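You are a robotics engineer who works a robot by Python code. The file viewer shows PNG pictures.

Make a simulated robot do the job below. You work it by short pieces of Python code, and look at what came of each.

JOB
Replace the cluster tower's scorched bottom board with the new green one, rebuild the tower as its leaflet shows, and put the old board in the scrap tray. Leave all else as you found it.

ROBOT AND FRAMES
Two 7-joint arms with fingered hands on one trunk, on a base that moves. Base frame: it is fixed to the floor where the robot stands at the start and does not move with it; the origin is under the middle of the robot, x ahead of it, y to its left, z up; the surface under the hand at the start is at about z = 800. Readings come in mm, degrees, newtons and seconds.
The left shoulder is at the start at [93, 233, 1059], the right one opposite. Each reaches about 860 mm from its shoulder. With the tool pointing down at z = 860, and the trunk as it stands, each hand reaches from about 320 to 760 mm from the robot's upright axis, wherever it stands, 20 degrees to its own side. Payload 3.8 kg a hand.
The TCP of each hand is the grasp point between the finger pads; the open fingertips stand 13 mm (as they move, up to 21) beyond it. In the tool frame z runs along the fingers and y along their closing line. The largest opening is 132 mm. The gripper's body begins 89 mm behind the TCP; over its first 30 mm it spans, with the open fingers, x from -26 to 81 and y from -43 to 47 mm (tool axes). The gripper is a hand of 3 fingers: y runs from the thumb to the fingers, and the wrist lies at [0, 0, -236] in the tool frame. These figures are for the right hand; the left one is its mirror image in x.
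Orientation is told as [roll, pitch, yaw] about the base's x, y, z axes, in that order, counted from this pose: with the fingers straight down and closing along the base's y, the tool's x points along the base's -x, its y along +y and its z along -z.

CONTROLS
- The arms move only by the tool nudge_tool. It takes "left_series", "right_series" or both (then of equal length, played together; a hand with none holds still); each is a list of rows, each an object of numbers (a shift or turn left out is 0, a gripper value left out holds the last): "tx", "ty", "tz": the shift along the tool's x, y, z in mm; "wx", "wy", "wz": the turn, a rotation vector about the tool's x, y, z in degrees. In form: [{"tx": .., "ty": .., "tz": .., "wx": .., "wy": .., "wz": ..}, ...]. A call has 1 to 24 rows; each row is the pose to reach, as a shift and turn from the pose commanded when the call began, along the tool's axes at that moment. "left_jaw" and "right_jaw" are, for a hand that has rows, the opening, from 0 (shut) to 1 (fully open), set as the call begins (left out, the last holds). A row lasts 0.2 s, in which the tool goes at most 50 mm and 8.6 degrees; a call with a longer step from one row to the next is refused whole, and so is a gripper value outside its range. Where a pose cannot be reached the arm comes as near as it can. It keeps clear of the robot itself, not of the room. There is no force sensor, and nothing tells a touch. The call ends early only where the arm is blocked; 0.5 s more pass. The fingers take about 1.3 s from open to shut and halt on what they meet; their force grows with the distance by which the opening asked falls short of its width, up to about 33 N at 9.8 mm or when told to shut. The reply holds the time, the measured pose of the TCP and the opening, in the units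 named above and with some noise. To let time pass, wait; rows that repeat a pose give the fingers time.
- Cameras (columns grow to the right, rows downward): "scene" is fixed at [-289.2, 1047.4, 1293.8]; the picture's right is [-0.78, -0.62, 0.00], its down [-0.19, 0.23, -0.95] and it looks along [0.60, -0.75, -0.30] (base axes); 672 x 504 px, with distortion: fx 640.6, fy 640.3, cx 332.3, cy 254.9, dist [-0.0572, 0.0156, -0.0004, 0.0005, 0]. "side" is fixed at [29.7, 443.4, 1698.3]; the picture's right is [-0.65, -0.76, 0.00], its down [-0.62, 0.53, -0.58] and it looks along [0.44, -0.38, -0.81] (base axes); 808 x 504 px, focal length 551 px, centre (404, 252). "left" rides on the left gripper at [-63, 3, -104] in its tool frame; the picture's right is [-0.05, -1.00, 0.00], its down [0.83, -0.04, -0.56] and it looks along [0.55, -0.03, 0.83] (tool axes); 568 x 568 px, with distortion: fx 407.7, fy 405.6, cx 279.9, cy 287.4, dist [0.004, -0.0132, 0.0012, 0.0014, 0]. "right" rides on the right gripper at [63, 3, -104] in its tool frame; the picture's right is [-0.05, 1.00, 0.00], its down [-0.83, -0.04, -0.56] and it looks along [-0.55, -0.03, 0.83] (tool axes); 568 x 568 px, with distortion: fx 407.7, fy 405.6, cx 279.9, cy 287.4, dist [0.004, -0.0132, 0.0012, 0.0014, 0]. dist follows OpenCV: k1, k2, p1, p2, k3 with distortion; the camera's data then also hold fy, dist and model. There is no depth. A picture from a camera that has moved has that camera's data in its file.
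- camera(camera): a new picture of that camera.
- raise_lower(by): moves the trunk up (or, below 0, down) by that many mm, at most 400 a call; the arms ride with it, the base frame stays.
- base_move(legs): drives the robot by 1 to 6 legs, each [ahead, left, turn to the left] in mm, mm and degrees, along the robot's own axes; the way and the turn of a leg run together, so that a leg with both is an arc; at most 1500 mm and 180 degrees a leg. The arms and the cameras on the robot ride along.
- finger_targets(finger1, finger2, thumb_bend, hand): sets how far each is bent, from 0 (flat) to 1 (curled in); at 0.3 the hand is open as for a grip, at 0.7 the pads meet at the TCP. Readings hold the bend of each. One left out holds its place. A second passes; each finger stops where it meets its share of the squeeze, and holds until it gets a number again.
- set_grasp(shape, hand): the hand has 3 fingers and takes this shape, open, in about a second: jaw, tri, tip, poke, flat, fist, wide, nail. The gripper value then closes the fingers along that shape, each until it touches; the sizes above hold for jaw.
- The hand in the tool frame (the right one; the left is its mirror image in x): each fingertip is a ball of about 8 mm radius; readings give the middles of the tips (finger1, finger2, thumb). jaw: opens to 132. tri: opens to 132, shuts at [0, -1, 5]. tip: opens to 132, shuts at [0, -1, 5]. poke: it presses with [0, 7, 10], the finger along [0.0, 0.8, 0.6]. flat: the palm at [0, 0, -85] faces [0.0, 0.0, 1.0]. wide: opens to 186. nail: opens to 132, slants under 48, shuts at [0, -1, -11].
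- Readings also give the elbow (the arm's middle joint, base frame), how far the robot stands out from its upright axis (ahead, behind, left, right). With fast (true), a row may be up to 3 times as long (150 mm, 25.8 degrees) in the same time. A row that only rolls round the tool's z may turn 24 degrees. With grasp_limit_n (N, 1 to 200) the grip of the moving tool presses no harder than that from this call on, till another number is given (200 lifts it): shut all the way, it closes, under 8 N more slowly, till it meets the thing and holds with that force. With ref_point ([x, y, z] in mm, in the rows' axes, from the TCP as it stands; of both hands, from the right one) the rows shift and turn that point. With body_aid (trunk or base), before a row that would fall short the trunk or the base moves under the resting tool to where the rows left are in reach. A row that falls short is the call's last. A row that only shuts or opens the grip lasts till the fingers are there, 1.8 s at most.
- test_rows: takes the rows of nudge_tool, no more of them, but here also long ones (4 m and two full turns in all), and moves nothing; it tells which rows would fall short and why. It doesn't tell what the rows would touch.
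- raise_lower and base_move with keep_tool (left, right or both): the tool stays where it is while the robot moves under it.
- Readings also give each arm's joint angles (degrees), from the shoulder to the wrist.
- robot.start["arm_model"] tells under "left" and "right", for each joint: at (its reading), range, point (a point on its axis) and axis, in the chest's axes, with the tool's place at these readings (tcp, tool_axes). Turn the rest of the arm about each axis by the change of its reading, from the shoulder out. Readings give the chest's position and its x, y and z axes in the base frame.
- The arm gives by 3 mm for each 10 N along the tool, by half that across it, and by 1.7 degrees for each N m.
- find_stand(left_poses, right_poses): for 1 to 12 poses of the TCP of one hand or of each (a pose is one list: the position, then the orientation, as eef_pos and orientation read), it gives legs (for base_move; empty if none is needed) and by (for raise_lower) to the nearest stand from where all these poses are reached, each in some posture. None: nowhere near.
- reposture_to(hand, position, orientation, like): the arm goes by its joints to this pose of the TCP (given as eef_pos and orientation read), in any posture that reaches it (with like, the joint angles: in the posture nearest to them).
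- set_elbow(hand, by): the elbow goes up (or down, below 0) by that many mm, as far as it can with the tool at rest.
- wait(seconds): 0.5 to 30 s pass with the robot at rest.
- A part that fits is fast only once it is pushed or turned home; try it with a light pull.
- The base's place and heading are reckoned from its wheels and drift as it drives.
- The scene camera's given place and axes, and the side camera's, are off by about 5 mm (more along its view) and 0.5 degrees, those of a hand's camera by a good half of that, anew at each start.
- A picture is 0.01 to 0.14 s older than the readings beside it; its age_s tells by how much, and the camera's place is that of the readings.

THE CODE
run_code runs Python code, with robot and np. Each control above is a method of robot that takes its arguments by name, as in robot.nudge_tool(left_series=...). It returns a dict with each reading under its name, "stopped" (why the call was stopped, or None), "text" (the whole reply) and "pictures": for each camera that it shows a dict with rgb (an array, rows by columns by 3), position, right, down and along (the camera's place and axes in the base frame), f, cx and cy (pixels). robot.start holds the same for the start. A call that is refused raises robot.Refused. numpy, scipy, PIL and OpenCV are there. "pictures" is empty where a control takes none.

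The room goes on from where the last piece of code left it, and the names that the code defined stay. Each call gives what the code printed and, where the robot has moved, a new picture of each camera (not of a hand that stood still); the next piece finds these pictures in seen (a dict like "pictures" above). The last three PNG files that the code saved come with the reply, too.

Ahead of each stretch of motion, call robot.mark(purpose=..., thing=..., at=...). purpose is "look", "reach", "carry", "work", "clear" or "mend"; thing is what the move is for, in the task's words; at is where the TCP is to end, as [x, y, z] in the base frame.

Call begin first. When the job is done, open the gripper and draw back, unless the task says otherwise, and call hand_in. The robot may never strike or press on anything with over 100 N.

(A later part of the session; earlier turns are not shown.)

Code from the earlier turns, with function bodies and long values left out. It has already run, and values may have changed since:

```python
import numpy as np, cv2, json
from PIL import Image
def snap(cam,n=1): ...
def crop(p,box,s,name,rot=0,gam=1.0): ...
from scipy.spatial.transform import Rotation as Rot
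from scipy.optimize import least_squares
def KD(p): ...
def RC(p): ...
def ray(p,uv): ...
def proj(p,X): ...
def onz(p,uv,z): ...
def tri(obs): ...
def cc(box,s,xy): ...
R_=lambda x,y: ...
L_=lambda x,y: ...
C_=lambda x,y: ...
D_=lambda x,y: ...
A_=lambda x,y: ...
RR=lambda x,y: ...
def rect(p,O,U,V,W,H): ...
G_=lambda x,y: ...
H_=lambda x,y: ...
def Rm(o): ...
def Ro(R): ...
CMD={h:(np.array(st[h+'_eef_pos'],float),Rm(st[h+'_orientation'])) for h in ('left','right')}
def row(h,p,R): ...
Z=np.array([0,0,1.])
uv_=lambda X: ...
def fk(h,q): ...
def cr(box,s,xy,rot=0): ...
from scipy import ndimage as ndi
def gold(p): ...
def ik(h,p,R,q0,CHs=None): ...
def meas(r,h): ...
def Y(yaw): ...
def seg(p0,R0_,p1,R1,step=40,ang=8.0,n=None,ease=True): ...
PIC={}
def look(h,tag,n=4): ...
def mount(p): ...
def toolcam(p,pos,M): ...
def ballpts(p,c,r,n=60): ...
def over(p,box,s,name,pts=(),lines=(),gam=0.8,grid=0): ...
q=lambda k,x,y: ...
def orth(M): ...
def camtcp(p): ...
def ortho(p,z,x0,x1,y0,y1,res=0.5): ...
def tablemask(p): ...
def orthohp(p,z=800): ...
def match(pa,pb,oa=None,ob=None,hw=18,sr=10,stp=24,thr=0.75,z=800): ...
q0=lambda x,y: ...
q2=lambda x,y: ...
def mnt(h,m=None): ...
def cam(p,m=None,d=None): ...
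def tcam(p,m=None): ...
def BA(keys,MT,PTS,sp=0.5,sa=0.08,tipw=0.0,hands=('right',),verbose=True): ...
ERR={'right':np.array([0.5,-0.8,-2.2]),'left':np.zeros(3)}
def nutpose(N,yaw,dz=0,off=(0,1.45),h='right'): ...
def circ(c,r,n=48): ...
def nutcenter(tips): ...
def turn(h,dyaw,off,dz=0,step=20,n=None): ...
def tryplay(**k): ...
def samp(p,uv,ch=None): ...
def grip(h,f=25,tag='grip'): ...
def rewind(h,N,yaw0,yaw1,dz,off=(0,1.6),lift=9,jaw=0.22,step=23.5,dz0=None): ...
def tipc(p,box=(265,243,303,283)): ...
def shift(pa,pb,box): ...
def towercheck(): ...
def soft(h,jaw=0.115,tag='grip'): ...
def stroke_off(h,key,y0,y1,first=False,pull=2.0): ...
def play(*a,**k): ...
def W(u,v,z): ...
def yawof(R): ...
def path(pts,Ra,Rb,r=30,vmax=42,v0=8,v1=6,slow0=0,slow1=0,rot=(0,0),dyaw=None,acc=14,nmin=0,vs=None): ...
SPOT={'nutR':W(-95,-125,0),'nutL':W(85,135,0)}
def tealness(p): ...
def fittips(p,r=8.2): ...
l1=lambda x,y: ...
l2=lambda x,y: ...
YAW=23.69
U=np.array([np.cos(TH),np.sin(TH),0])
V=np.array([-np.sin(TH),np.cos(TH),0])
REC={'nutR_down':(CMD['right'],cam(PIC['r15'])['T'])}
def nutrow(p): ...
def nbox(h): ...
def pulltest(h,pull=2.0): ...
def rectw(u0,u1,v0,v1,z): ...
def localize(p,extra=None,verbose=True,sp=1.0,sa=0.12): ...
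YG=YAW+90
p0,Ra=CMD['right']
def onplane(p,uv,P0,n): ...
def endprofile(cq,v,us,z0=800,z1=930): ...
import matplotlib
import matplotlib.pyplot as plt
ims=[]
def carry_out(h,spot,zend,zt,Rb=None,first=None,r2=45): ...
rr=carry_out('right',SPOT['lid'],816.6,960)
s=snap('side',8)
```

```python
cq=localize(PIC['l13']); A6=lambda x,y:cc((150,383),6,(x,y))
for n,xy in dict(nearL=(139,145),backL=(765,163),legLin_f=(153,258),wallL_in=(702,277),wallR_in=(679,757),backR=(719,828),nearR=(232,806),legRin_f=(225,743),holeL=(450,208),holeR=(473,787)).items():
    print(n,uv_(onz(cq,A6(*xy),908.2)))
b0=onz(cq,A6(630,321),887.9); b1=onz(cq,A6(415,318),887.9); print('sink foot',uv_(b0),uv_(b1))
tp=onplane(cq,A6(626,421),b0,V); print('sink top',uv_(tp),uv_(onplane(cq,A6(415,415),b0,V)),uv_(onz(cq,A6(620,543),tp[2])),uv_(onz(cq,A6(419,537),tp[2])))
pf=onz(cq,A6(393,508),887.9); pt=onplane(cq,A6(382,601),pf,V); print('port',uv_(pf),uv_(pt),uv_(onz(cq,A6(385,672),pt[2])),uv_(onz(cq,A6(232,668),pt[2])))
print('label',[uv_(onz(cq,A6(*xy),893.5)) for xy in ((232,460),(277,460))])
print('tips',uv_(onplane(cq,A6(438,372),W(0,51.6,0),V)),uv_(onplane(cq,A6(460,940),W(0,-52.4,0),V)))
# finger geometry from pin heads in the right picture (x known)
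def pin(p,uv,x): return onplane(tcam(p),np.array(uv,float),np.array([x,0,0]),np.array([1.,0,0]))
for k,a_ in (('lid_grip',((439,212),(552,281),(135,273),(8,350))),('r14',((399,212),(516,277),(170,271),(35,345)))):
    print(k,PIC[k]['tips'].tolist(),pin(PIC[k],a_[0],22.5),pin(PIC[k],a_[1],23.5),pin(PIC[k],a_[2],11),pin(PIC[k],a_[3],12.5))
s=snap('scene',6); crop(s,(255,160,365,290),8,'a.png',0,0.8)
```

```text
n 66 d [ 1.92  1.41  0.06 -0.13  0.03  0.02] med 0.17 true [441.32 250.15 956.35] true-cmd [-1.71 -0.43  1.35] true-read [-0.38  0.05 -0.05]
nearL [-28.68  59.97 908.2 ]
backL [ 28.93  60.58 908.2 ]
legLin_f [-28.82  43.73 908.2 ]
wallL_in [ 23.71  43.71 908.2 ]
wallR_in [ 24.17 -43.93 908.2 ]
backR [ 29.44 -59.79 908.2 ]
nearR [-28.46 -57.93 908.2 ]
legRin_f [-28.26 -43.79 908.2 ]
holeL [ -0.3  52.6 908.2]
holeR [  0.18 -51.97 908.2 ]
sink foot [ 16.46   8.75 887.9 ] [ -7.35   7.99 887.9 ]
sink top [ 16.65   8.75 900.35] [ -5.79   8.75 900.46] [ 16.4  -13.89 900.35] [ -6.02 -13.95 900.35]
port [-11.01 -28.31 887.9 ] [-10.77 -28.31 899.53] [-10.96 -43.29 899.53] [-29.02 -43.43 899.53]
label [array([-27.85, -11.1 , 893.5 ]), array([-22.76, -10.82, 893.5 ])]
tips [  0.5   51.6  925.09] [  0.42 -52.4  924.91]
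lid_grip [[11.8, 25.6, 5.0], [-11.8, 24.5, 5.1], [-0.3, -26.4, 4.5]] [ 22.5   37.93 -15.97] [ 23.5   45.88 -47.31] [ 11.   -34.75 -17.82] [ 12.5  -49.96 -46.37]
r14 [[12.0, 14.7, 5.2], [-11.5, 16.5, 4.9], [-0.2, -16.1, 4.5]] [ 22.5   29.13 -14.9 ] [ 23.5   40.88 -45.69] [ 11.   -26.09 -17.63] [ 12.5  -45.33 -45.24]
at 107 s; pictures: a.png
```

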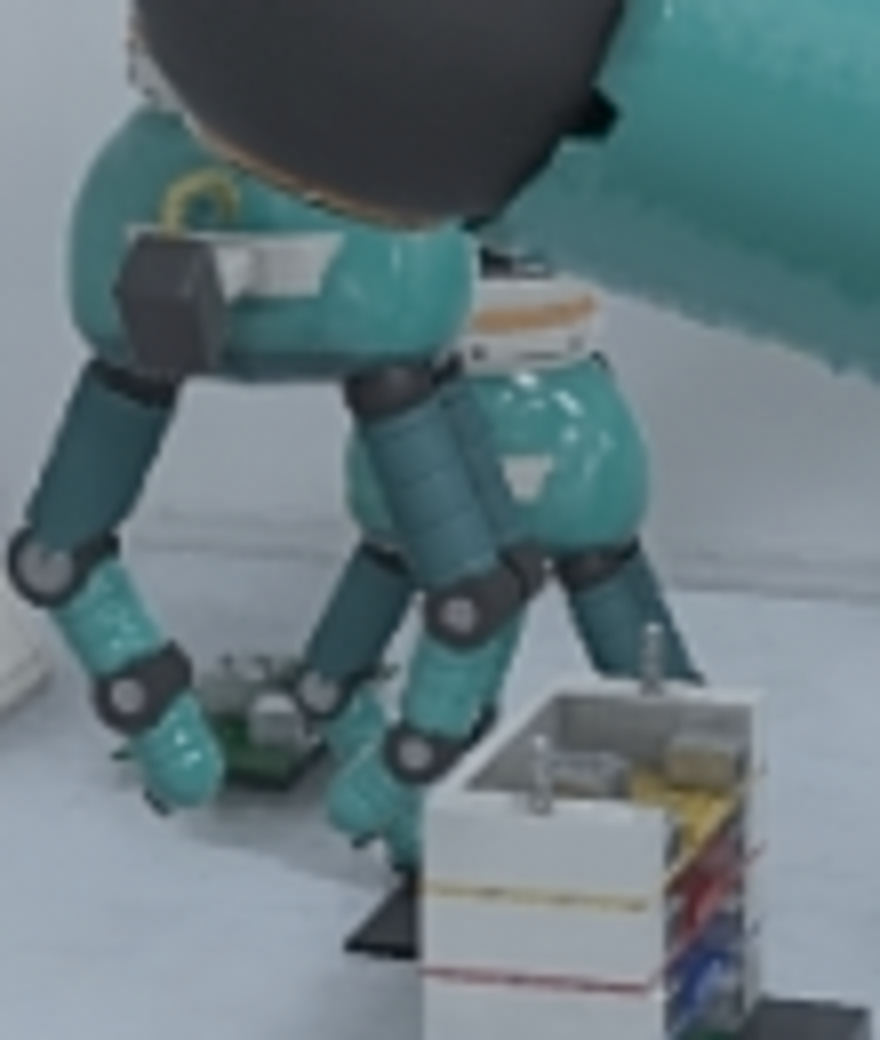

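```python
YS=YAW-90
WAIT={'right':W(5,-215,960),'left':W(0,150,965)}
def away(h,target,Rb=None,rise=50,hold=2,nmin=0):
    p0,Ra=CMD[h]; Rb=Ra if Rb is None else Rb
    return [(p0,Ra)]*(hold-1)+[(p0+Z*0.7,Ra)]+path([p0+Z*0.7,p0+Z*rise]+(list(target) if np.ndim(target)==2 else [target]),Ra,Rb,r=rise*0.6,v0=10,v1=10,rot=(20,0),nmin=nmin)
ERR['left']=np.array([-0.8,0.0,1.0])
rr=away('right',WAIT['right'],rise=80)
pl,Rl=CMD['left']; hv=W(0.7,-46.3,948)-ERR['left']
ll=path([pl,(pl+hv)/2+Z*14,hv],Rl,Y(YS),r=100,v0=10,v1=6,dyaw=-180)
robot.mark(purpose='reach',thing='top spacer',at=[float(x) for x in hv])
play(right=rr,left=ll,rj=0.37,lj=0.53); look('left','S4_hov',6); look('right','r18',6)
cq=localize(PIC['S4_hov'])
SPC=np.array([(-29,-60),(29,-60),(29,60),(-29,60),(-29,44),(24,44),(24,-44),(-29,-44)],float)
def spc(z,du=0,dv=0): return np.array([W(u+du,v+dv,z) for u,v in SPC])
over(PIC['S4_hov'],(120,60,450,470),2.6,'a.png',lines=[proj(cq,spc(908.2)),proj(cq,rectw(-6,16,-11,11,902)),proj(cq,circ(W(0,52,925.3),1.5)),proj(cq,circ(W(0,-52,925.3),1.5))])
print(uv_(cq['T'][0]))
```

```text
right t 112.1 pos [ 583.1 -118.2  959.3] ori [-0.1, 0.2, 113.7] err [-1.24  0.57 -0.7 ] [-0.14 -0.17  0.01] w 48.9 tips [[11.9, 32.9, 4.2], [-12.2, 31.7, 5.1], [-0.2, -33.6, 3.6]] q [126.1, 89.5, -75.6, 116.3, 111.1, -96.2, -123.5]
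 left t 112.1 pos [513.1  33.  947.9] ori [-0.3, 0.1, -66.5] err [-0.32 -0.98  0.9 ] [-0.03  0.31 -0.19] w 68.6 tips [[-12.0, 42.0, 4.9], [12.1, 41.8, 4.8], [-0.1, -44.0, 3.9]] q [130.9, 27.0, -68.9, 85.5, -77.6, 98.7, -91.3]
n 25 d [ 1.87 -1.17 -0.51  0.14  0.05  0.  ] med 0.24 true [513.67  33.01 947.6 ] true-cmd [ 0.24 -0.97  0.6 ] true-read [ 0.57  0.01 -0.3 ]
[  1.26 -47.61 947.6 ]
at 112 s; pictures: scene, right, left, side, a.png
```

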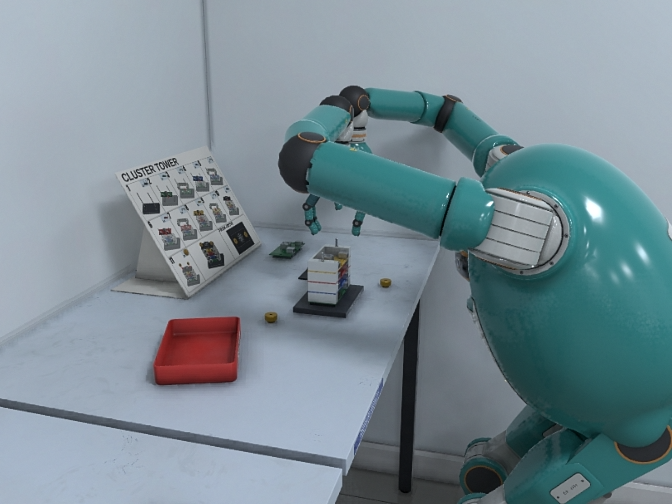

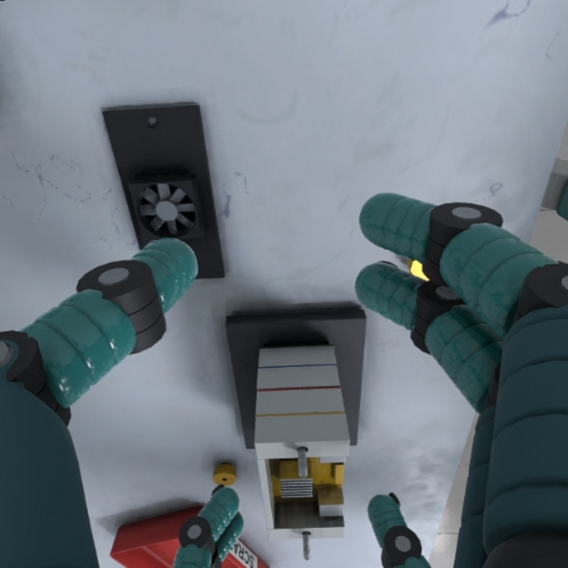

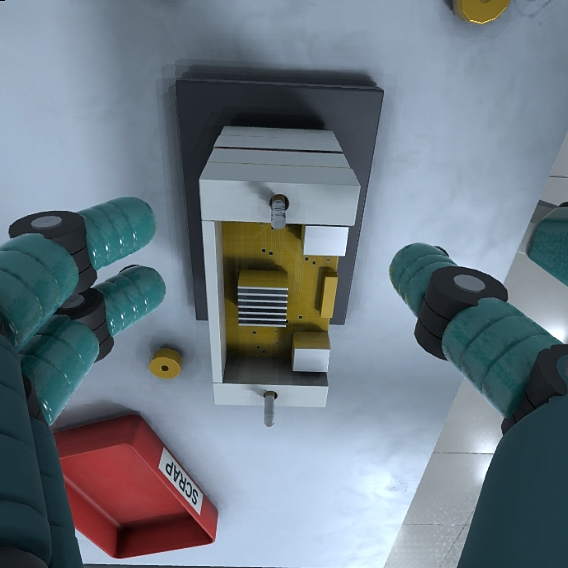

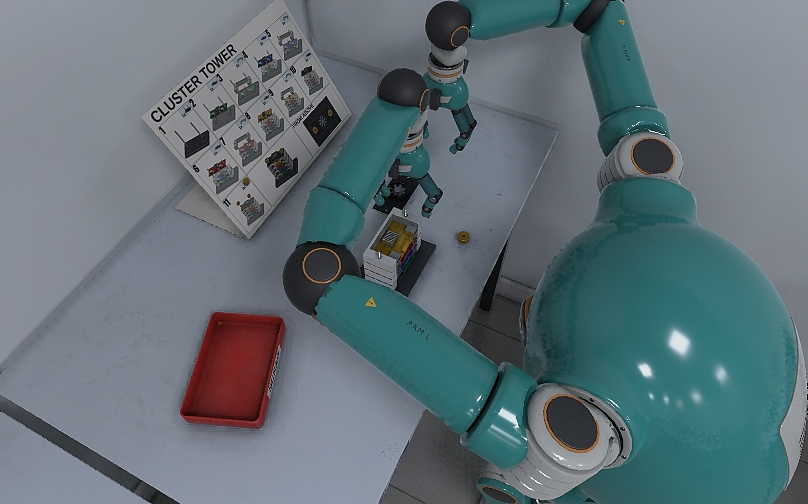

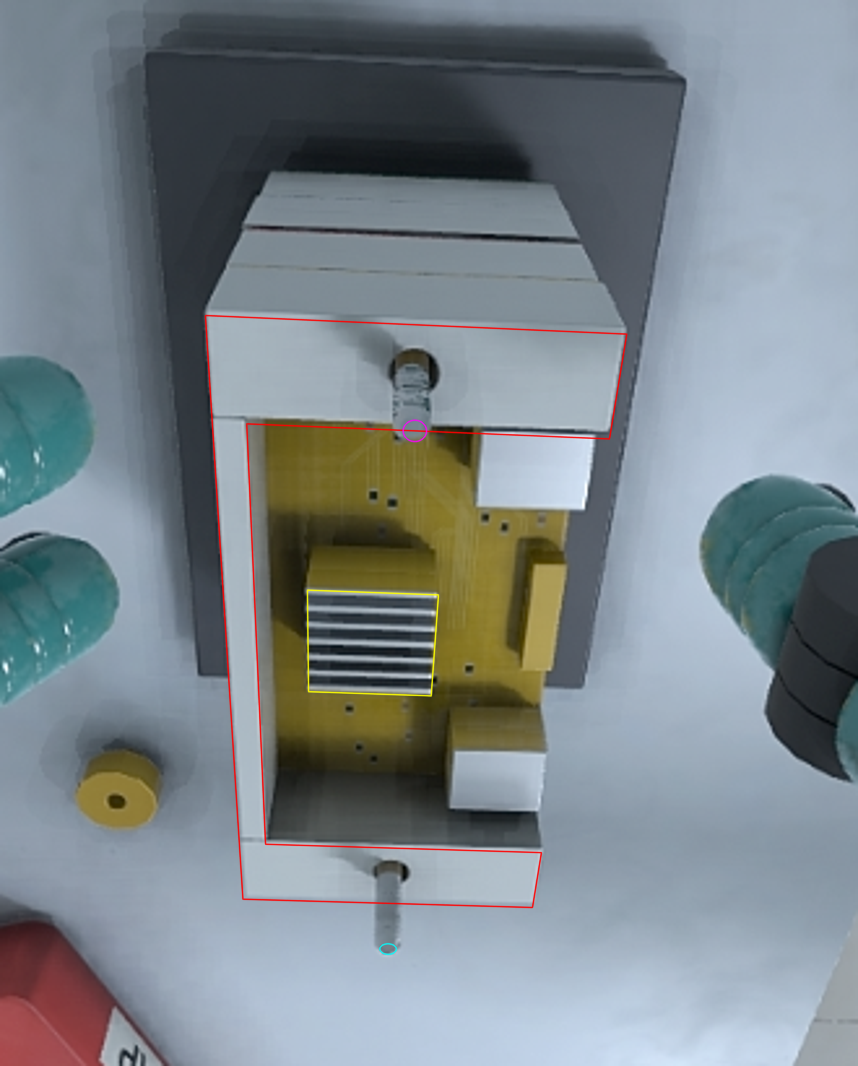

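```python
ERR['left']=np.array([0.2,-0.9,0.7])
g=W(0.6,-46.8,908.4)-ERR['left']
robot.mark(purpose='reach',thing='top spacer',at=[float(x) for x in g])
play(left=path([CMD['left'][0],g],Y(YS),Y(YS),v0=8,v1=3)); look('left','S4_pre')
p=PIC['S4_pre']; cq=localize(p); print(uv_(cq['T'][0]))
over(p,(40,130,530,490),2.6,'a.png',lines=[proj(cq,spc(908.2,0,-0.6))]+[proj(tcam(p),ballpts(tcam(p),x,8.2)) for x in p['tips']],pts=[proj(cq,np.array([W(-29,uv_(cq['T'][0])[1],903.9),W(29,uv_(cq['T'][0])[1]-12,903.9)]))])
```

```text
left t 113.1 pos [513.3  34.2 907.8] ori [-0.3, 0.1, -66.4] err [ 0.77 -0.18  0.1 ] [-0.03  0.31 -0.09] w 68.6 tips [[-12.0, 42.0, 4.9], [12.1, 41.8, 4.8], [-0.1, -44.0, 3.9]] q [128.0, 26.9, -72.2, 88.0, -80.0, 94.5, -90.3]
n 5 d [ 0.46 -0.66 -0.79 -0.   -0.02  0.01] med 0.45 true [513.45  33.4  907.42] true-cmd [ 0.92 -0.99 -0.28] true-read [ 0.15 -0.8  -0.38]
[  1.22 -47.17 907.42]
at 113 s; pictures: scene, left, side, a.png
```

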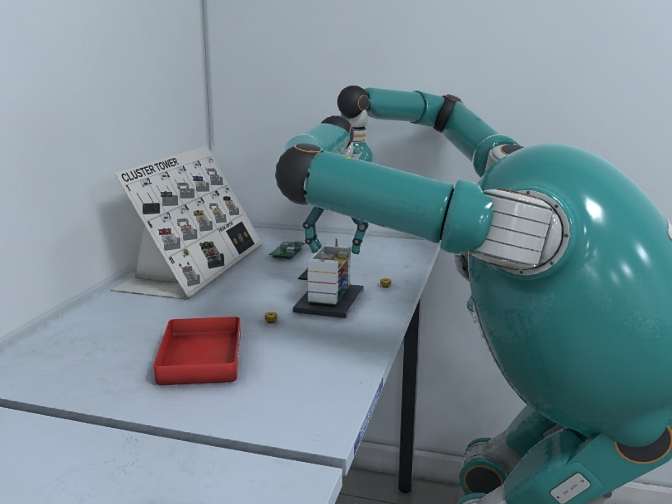

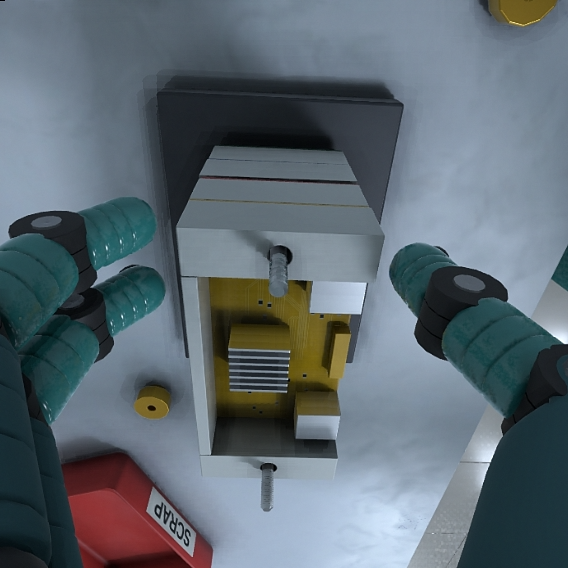

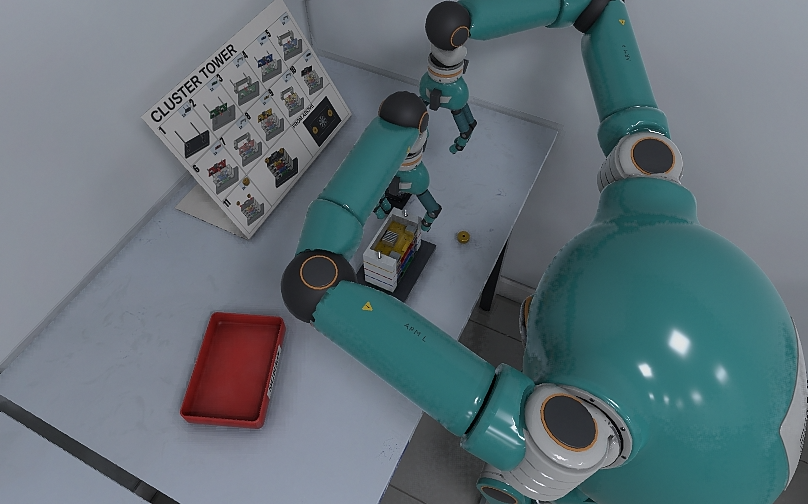

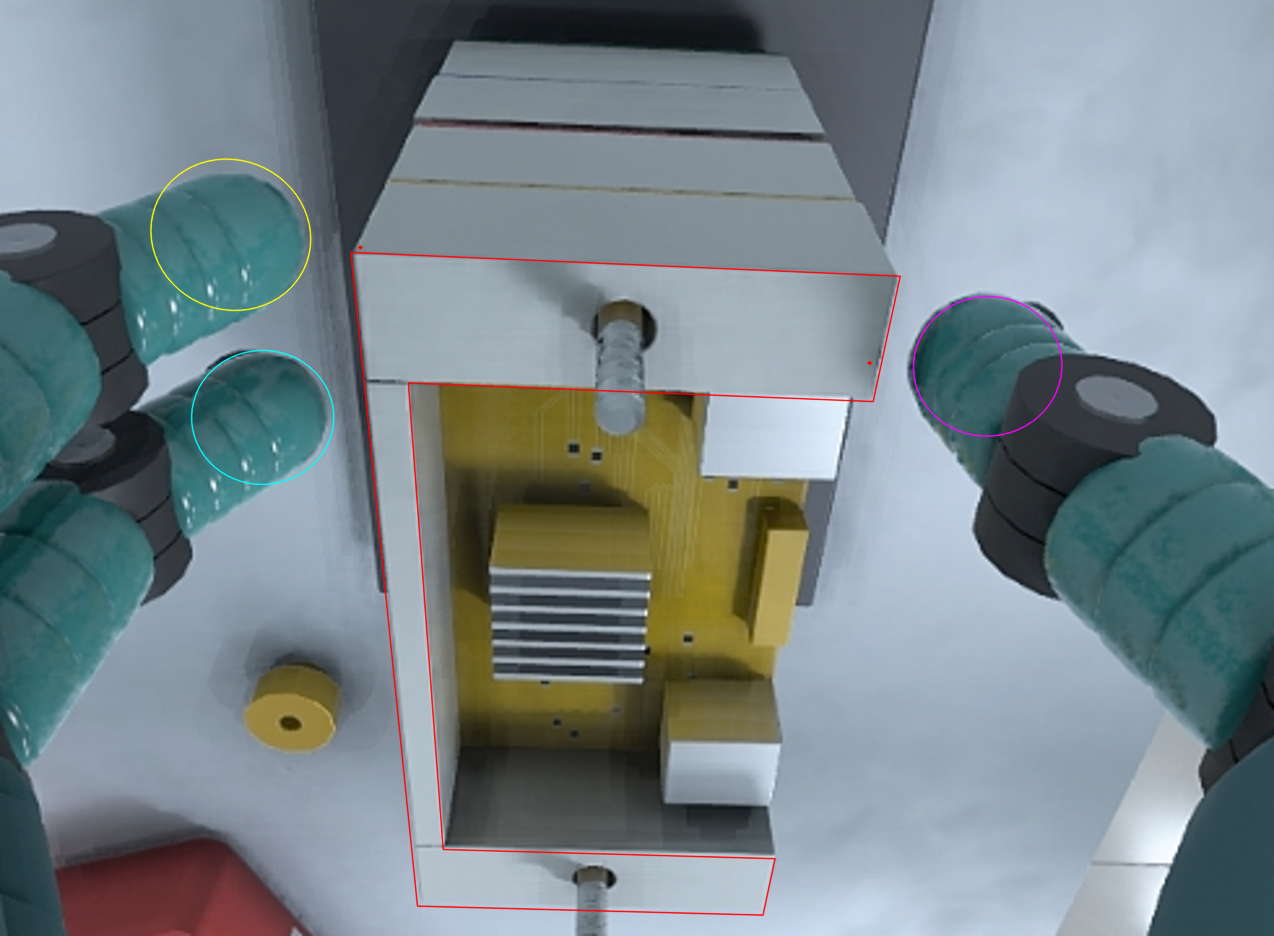

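```python
def sample_segs(segs,ds=2.0,trim=1.5):
    P_=[];T_=[]
    for a,b in segs:
        a=np.array(a,float);b=np.array(b,float);L=np.linalg.norm(b-a);t=(b-a)/L
        for s_ in np.arange(trim,L-trim+1e-6,ds): P_.append(a+t*s_);T_.append(t)
    return np.array(P_),np.array(T_)
def poly(pts,z,closed=True):
    n=len(pts); return [((*pts[i],z),(*pts[(i+1)%n],z)) for i in range(n if closed else n-1)]
def circ_pts(c,r,n=20):
    t=np.linspace(0,2*np.pi,n,endpoint=False); return np.array(c)+r*np.c_[np.cos(t),np.sin(t),0*t],np.c_[-np.sin(t),np.cos(t),0*t]
def cat(*ms): return np.vstack([m_[0] for m_ in ms]),np.vstack([m_[1] for m_ in ms])
def tealmask(p,dil=4):
    T=tealness(p); a=p['rgb'].astype(float)
    m=(T>0.33)&(a[...,1]>0.88*a[...,2])&(a[...,2]>0.72*a[...,1]); m=ndi.binary_opening(m,iterations=2); return ndi.binary_dilation(m,iterations=dil)
def edgesearch(img,uv,nrm,rng,mask=None,thr=1.5):
    t=np.arange(-rng-1.5,rng+1.51,0.25); tg=np.c_[-nrm[:,1],nrm[:,0]]; pr=0
    for o in (-1.2,0,1.2):
        q_=uv[:,None,:]+t[None,:,None]*nrm[:,None,:]+o*tg[:,None,:]
        pr=pr+np.stack([ndi.map_coordinates(img[...,k],[q_[...,1],q_[...,0]],order=1,mode='nearest') for k in range(3)],-1)/3
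    g=np.linalg.norm(ndi.gaussian_filter1d(pr,2.5,axis=1,order=1),axis=2)*4/np.sqrt(3)
    gw=g*np.exp(-0.5*(t/(rng*0.8))**2); j=gw[:,5:-5].argmax(1)+5; i=np.arange(len(j))
    for _ in range(4): j=np.clip(j+(g[i,j+1]>g[i,j])-1*(g[i,j-1]>np.maximum(g[i,j],g[i,j+1])),1,len(t)-2)
    den=g[i,j-1]-2*g[i,j]+g[i,j+1]; off=t[j]+0.25*np.clip((g[i,j-1]-g[i,j+1])/2/np.where(den<-1e-6,den,-1e6),-1,1)
    ok=(g[i,j]>thr)&(abs(off)<rng)&(uv>4).all(1)&(uv<563).all(1)
    if mask is not None: ii=np.clip(np.round(uv).astype(int),0,567); ok&=~mask[ii[:,1],ii[:,0]]
    return off,ok
def fitedges(p,model,campose,x0,prior,rngs=(7,4,2.5,1.8),mask=None,xp=None,extra=None):
    """campose(x)->function projecting model points to pixels"""
    img=(255*(p['rgb']/255.)**0.7).astype(np.float32); mask=tealmask(p) if mask is None else mask
    P_,T_=model; x=np.array(x0,float); xp=x.copy() if xp is None else xp
    for rng in rngs:
        f_=campose(x); uv=f_(P_); tg=f_(P_+0.2*T_)-uv; tg/=np.linalg.norm(tg,axis=1)[:,None]; nr=np.c_[tg[:,1],-tg[:,0]]
        off,ok=edgesearch(img,uv,nr,rng,mask); tgt=(uv+off[:,None]*nr)[ok]; n_=nr[ok]; Pk=P_[ok]
        def res(x): 
            e=[((campose(x)(Pk)-tgt)*n_).sum(1)/0.5,(x-xp)/prior]
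            if extra: e.append(extra(x))
            return np.concatenate(e)
        s=least_squares(res,x,loss='cauchy',f_scale=max(1.0,rng/2.5)); x=s.x
    r_=s.fun[:len(Pk)]*0.5
    return x,dict(n=int(ok.sum()),inl=int((abs(r_)<0.8).sum()),med=float(np.median(abs(r_)).round(2)),pts=tgt,res=r_,sd=np.sqrt(np.diag(np.linalg.inv(s.jac.T@s.jac))))
TW=np.c_[U,V,Z]
def inhand(p,model,t0,Rp,prior=(3,3,1.5,1.5,1.5,1.5),rngs=(7,4,2.5,1.8),x0=None):
    """part frame -> tool frame:  X=t0+Rp@(dR@P+dt)"""
    tc=tcam(p)
    cp=lambda x:(lambda P_:proj(tc,t0+(Rot.from_rotvec(x[3:],degrees=True).apply(P_)+x[:3])@Rp.T))
    x,info=fitedges(p,model,cp,np.zeros(6) if x0 is None else x0,np.array(prior,float),rngs,xp=np.zeros(6))
    info['T']=(t0+Rp@x[:3],Rp@Rot.from_rotvec(x[3:],degrees=True).as_matrix()); info['proj']=cp(x); return x,info
SPM=cat(sample_segs(poly(SPC,0)),circ_pts((0,52,0),3.2,12),circ_pts((0,-52,0),3.2,16))
SPM_free=cat(SPM,sample_segs([((-29,-60,-20.2),(29,-60,-20.2)),((-29,-60,0),(-29,-60,-20.2)),((29,-60,0),(29,-60,-20.2))]))
RPS=Y(YS).T@TW; T0S=Y(YS).T@(W(0,0,908.2)-W(0.6,-46.4,907.6))
def showfit(p,info,model,box,s):
    return over(p,box,s,None,pts=[info['pts'][abs(info['res'])>=0.8],info['proj'](model[0])[::1]])
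x,i0=inhand(PIC['S4_pre'],SPM,T0S,RPS); print('pre ',x,i0['n'],i0['inl'],i0['med'],i0['sd'])
grip('left',22); look('left','S4_grip'); REC['S4']={'tower':CMD['left']}
x,i1=inhand(PIC['S4_grip'],SPM,T0S,RPS); print('grip',x,i1['n'],i1['inl'],i1['med'])
robot.mark(purpose='carry',thing='top spacer',at=[float(x) for x in W(-10,169,820)])
p0,Ra=CMD['left']; play(left=path([p0,p0+Z*10],Ra,Ra,v0=3,v1=4,vmax=5)); look('left','S4_10'); look('right','r19')
x,i2=inhand(PIC['S4_10'],SPM_free,T0S,RPS); print('up10',x,i2['n'],i2['inl'],i2['med'])
Image.fromarray(np.hstack([showfit(PIC['S4_grip'],i1,SPM,(130,170,430,520),2.6),showfit(PIC['S4_10'],i2,SPM_free,(130,170,430,520),2.6)])).save('a.png')
```

```text
pre  [-0.85  0.59 -0.73  0.08 -0.12  0.28] 248 214 0.29 [0.03 0.08 0.09 0.05 0.12 0.05]
grip left t 114.5 pos [513.4  34.2 908. ] ori [-0.1, 0.1, -66.3] err [ 0.87 -0.18  0.3 ] [0.05 0.13 0.01] w 52.6 tips [[-11.8, 33.2, 4.7], [12.0, 33.3, 5.3], [-0.4, -34.8, 4.3]] q [128.0, 27.0, -72.2, 88.0, -80.0, 94.5, -90.3]
grip [ 0.18  1.28 -1.12  0.48  0.68  0.8 ] 230 214 0.31
 left t 115.6 pos [513.   33.4 918.1] ori [-0.1, 0.1, -66.3] err [ 0.47 -0.98  0.4 ] [0.05 0.13 0.01] w 52.3 tips [[-11.8, 33.2, 4.7], [12.0, 33.3, 5.3], [-0.4, -34.8, 4.3]] q [128.8, 27.1, -71.5, 87.7, -79.3, 95.3, -90.4]
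up10 [-0.09  0.73 -0.81 -0.43  0.79  0.87] 263 236 0.27
at 116 s; pictures: scene, left, side, a.png
```

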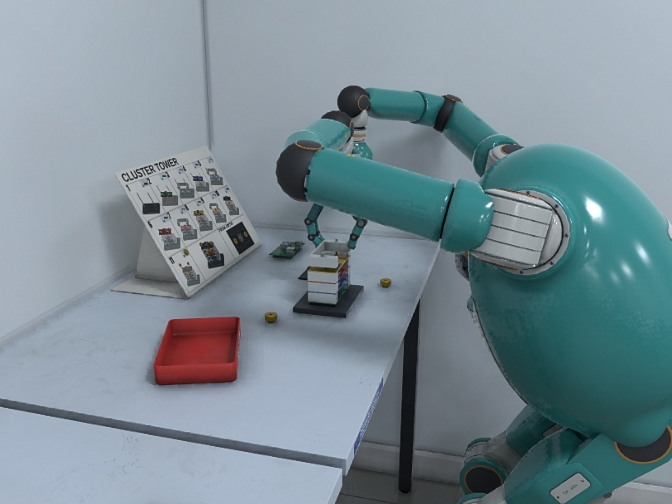

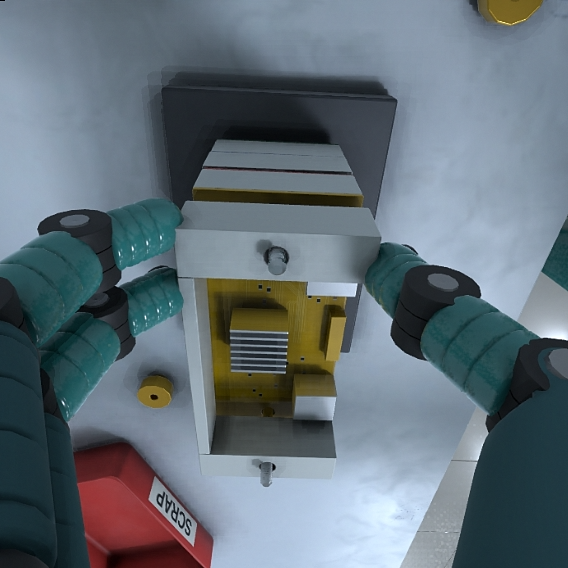

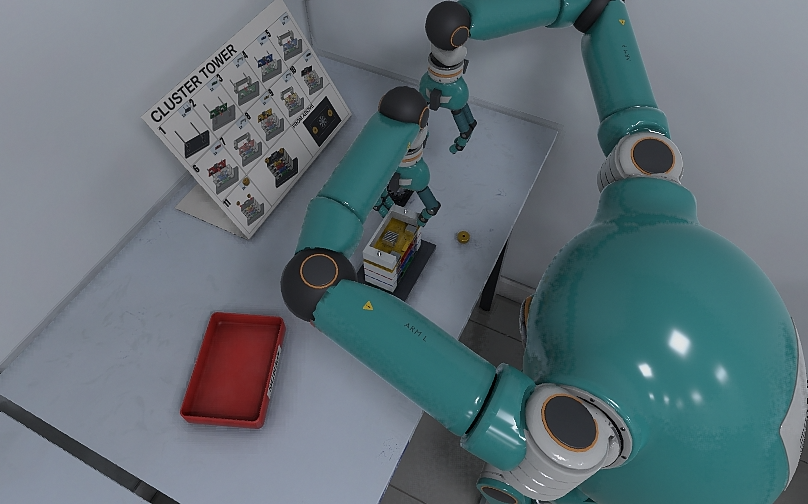

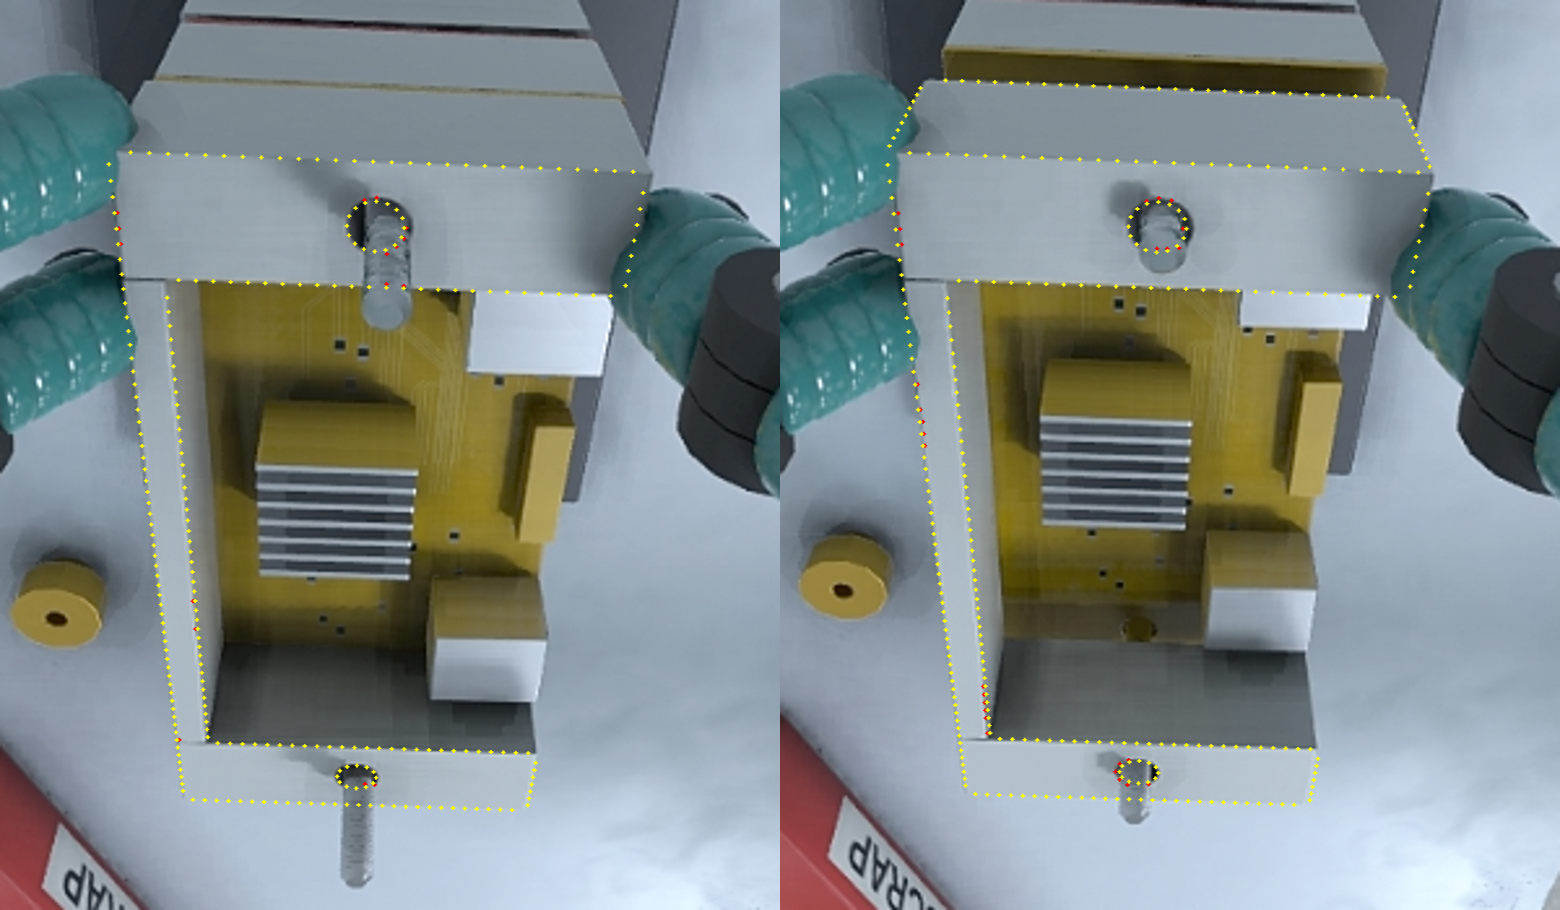

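```python
SPM=cat(sample_segs(poly(SPC,0)),circ_pts((0,52,0),3.55,12),circ_pts((0,-52,0),3.55,16))
SPM_free=cat(SPM,sample_segs([((-29,-60,-20.2),(29,-60,-20.2)),((-29,-60,0),(-29,-60,-20.2)),((29,-60,0),(29,-60,-20.2))]))
p0,Ra=CMD['left']; play(left=path([p0,p0+Z*34],Ra,Ra,v0=6,v1=6,vmax=12)); look('left','S4_up',6); look('right','r20',6)
REC['S4']['hover']=CMD['left']
for k in ('S4_10','S4_up'):
    x,i2=inhand(PIC[k],SPM_free,T0S,RPS); print(k,x,i2['n'],i2['inl'],i2['med'])
Image.fromarray(np.hstack([showfit(PIC['S4_up'],i2,SPM_free,(130,40,430,520),2.2),over(PIC['r20'],(220,304,385,568),4,None)[::-1,::-1]])).save('a.png')
```

```text
left t 116.7 pos [512.1  32.4 952.4] ori [-0.1, 0.1, -66.3] err [-0.43 -1.98  0.7 ] [0.05 0.13 0.01] w 52.3 tips [[-11.8, 33.2, 4.7], [12.0, 33.3, 5.3], [-0.4, -34.8, 4.3]] q [131.7, 27.3, -69.5, 85.4, -76.8, 98.3, -91.3]
S4_10 [-0.08  0.76 -0.85 -0.4   0.46  0.63] 268 245 0.31
S4_up [-0.08  0.74 -0.82 -0.44  0.43  0.66] 269 240 0.26
at 117 s; pictures: scene, left, side, a.png
```

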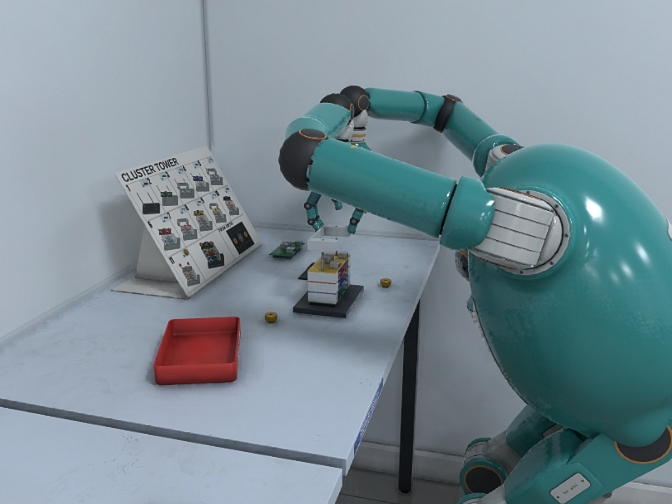

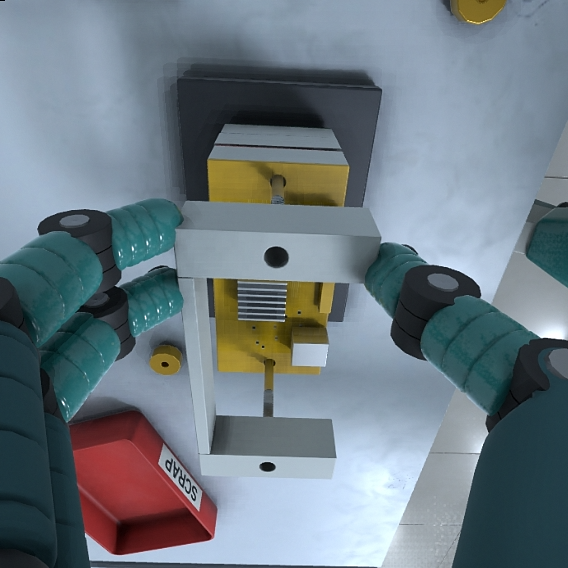

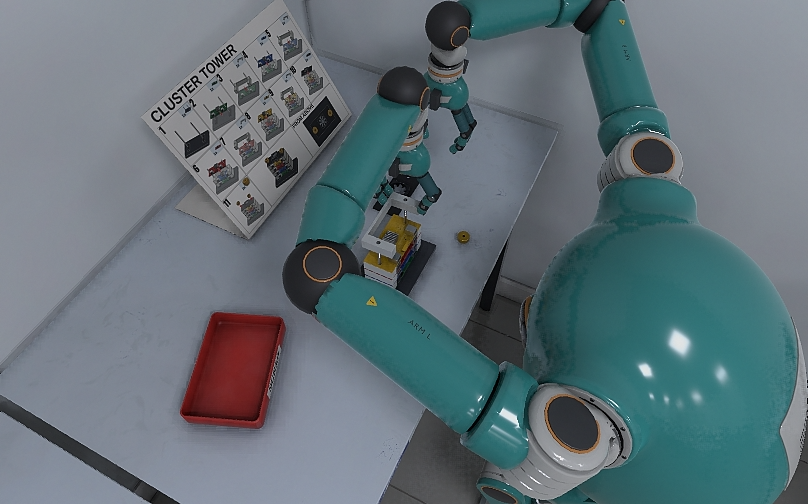

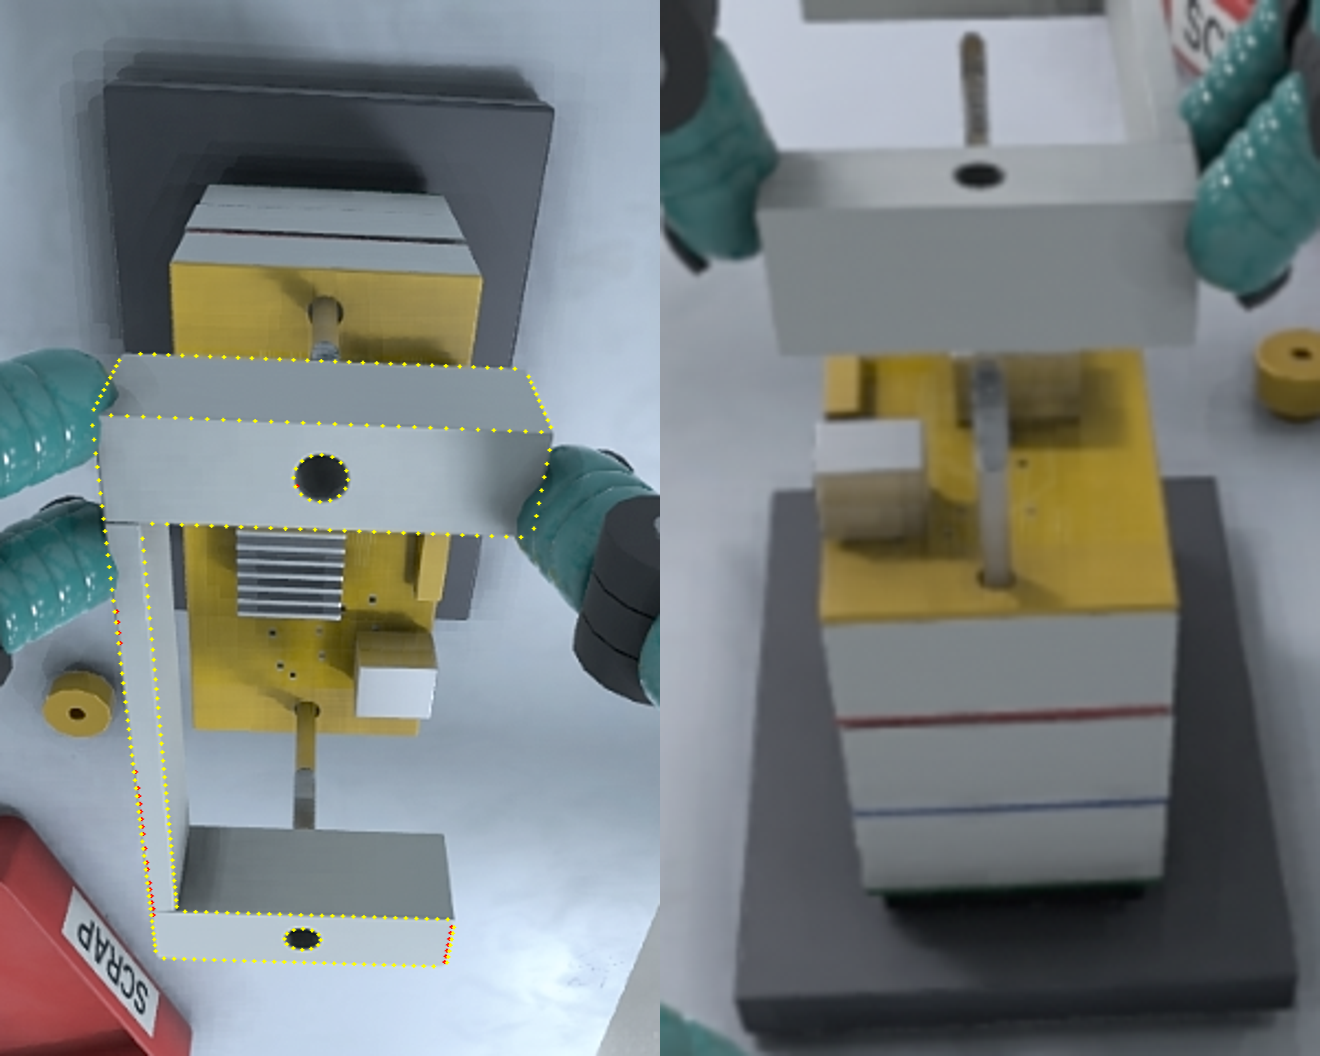

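```python
B26=lambda x,y:cc((40,130),2.6,(x,y))
ft=onz(cq,B26(761,499),887.9); tp=onplane(cq,B26(767,529),ft,V); print('label',uv_(ft),uv_(tp),uv_(onz(cq,B26(751,642),tp[2])),uv_(onz(cq,B26(789,645),tp[2])))
ZB={'yellow':887.9,'red':865.8,'blue':843.8,'old':821.7}; ZS={'S4':908.2,'S3':886.0,'S2':863.9,'S1':841.9}
SPOT['pile']=W(-10,215-46.5,0)
ERR['left']=np.array([0.0,-0.5,0.5]); ERR['right']=np.array([0.0,-0.3,-0.9])
def approach(h,target,R,zt=952,r=25,**k):
    p0,Ra=CMD[h]; pe=target-ERR[h]
    if pe[2]>zt-8: return path([p0,pe],Ra,R,v0=10,v1=7,**k)
    return path([p0,np.r_[pe[:2],zt],pe],Ra,R,r=r,v0=10,v1=7,**k)
def delay(h,rows,n): return [CMD[h]]*n+rows
def clearance(rr,ll):
    n=max(len(rr),len(ll)); rr=rr+[rr[-1]]*(n-len(rr)); ll=ll+[ll[-1]]*(n-len(ll))
    return np.round([np.hypot(*(a[0]-b[0])[:2]) for a,b in zip(rr,ll)])
ll=carry_out('left',SPOT['pile'],819.6,960)
rr=delay('right',approach('right',W(4.8,0,934),Y(YG),r=15),2)
print(clearance(rr,ll))
print(robot.test_rows(left_series=[row('left',*x) for x in ll])['text'][:100])
robot.mark(purpose='carry',thing='top spacer',at=[float(x) for x in ll[-1][0]])
play(right=rr,left=ll,rj=0.21); look('left','S4_down'); look('right','yellow_hov',6); REC['S4']['table']=CMD['left']
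x,i2=inhand(PIC['S4_down'],SPM_free,T0S,RPS); print('down',x,i2['n'],i2['inl'],i2['med'])
BOARD=np.array([(-29,-60),(29,-60),(29,60),(-29,60)],float)
SINK=np.array([(-6,-11),(16,-11),(16,11),(-6,11)],float)
BM=cat(sample_segs(poly(BOARD,0)),circ_pts((0,52,0),3.3,14),circ_pts((0,-52,0),3.3,20))
RPB=Y(YG).T@TW
p=PIC['yellow_hov']; t0=Y(YG).T@(W(0,0,ZB['yellow'])-W(4.8,0,934))
x,ib=inhand(p,BM,t0,RPB,prior=(3,3,1,0.3,0.3,1.5)); print('board',x,ib['n'],ib['inl'],ib['med'])
Image.fromarray(over(p,(150,0,450,380),3,None,pts=[ib['proj'](BM[0]),ib['proj'](sample_segs(poly(SINK,14))[0])])).save('a.png')
```

```text
label [-22.17 -13.78 887.9 ] [-22.25 -13.78 894.7 ] [-22.6    8.73 894.7 ] [-28.48   9.1  894.7 ]
[177. 202. 224. 237. 241. 242. 228. 194. 172. 169. 169. 169.]
every row is in reach
left fingertips at the last pose, as now bent (base frame): [[452.0, 229.0, 81
 right t 119.5 pos [497.7  78.6 933.9] ori [-0.1, 0.2, 113.7] err [-0.08  0.27 -1.  ] [-0.14 -0.17  0.01] w 28.2 tips [[12.7, 21.5, 5.2], [-12.0, 20.9, 5.3], [0.0, -22.7, 3.5]] q [130.7, 54.3, -77.3, 108.4, 108.3, -90.9, -96.6]
 left t 119.5 pos [415.5 226.4 820.3] ori [-0.1, 0.1, -66.3] err [-1.02 -0.48  1.2 ] [0.05 0.13 0.01] w 52.4 tips [[-11.8, 33.2, 4.7], [12.0, 33.3, 5.3], [-0.4, -34.8, 4.3]] q [107.3, 62.4, -70.4, 121.3, -88.3, 89.1, -96.8]
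down [-0.1   0.63 -0.33  0.12  0.35  0.68] 268 264 0.21
board [-0.01 -0.31  0.96  0.15  0.13  0.32] 151 145 0.16
at 120 s; pictures: scene, right, left, side, a.png
```

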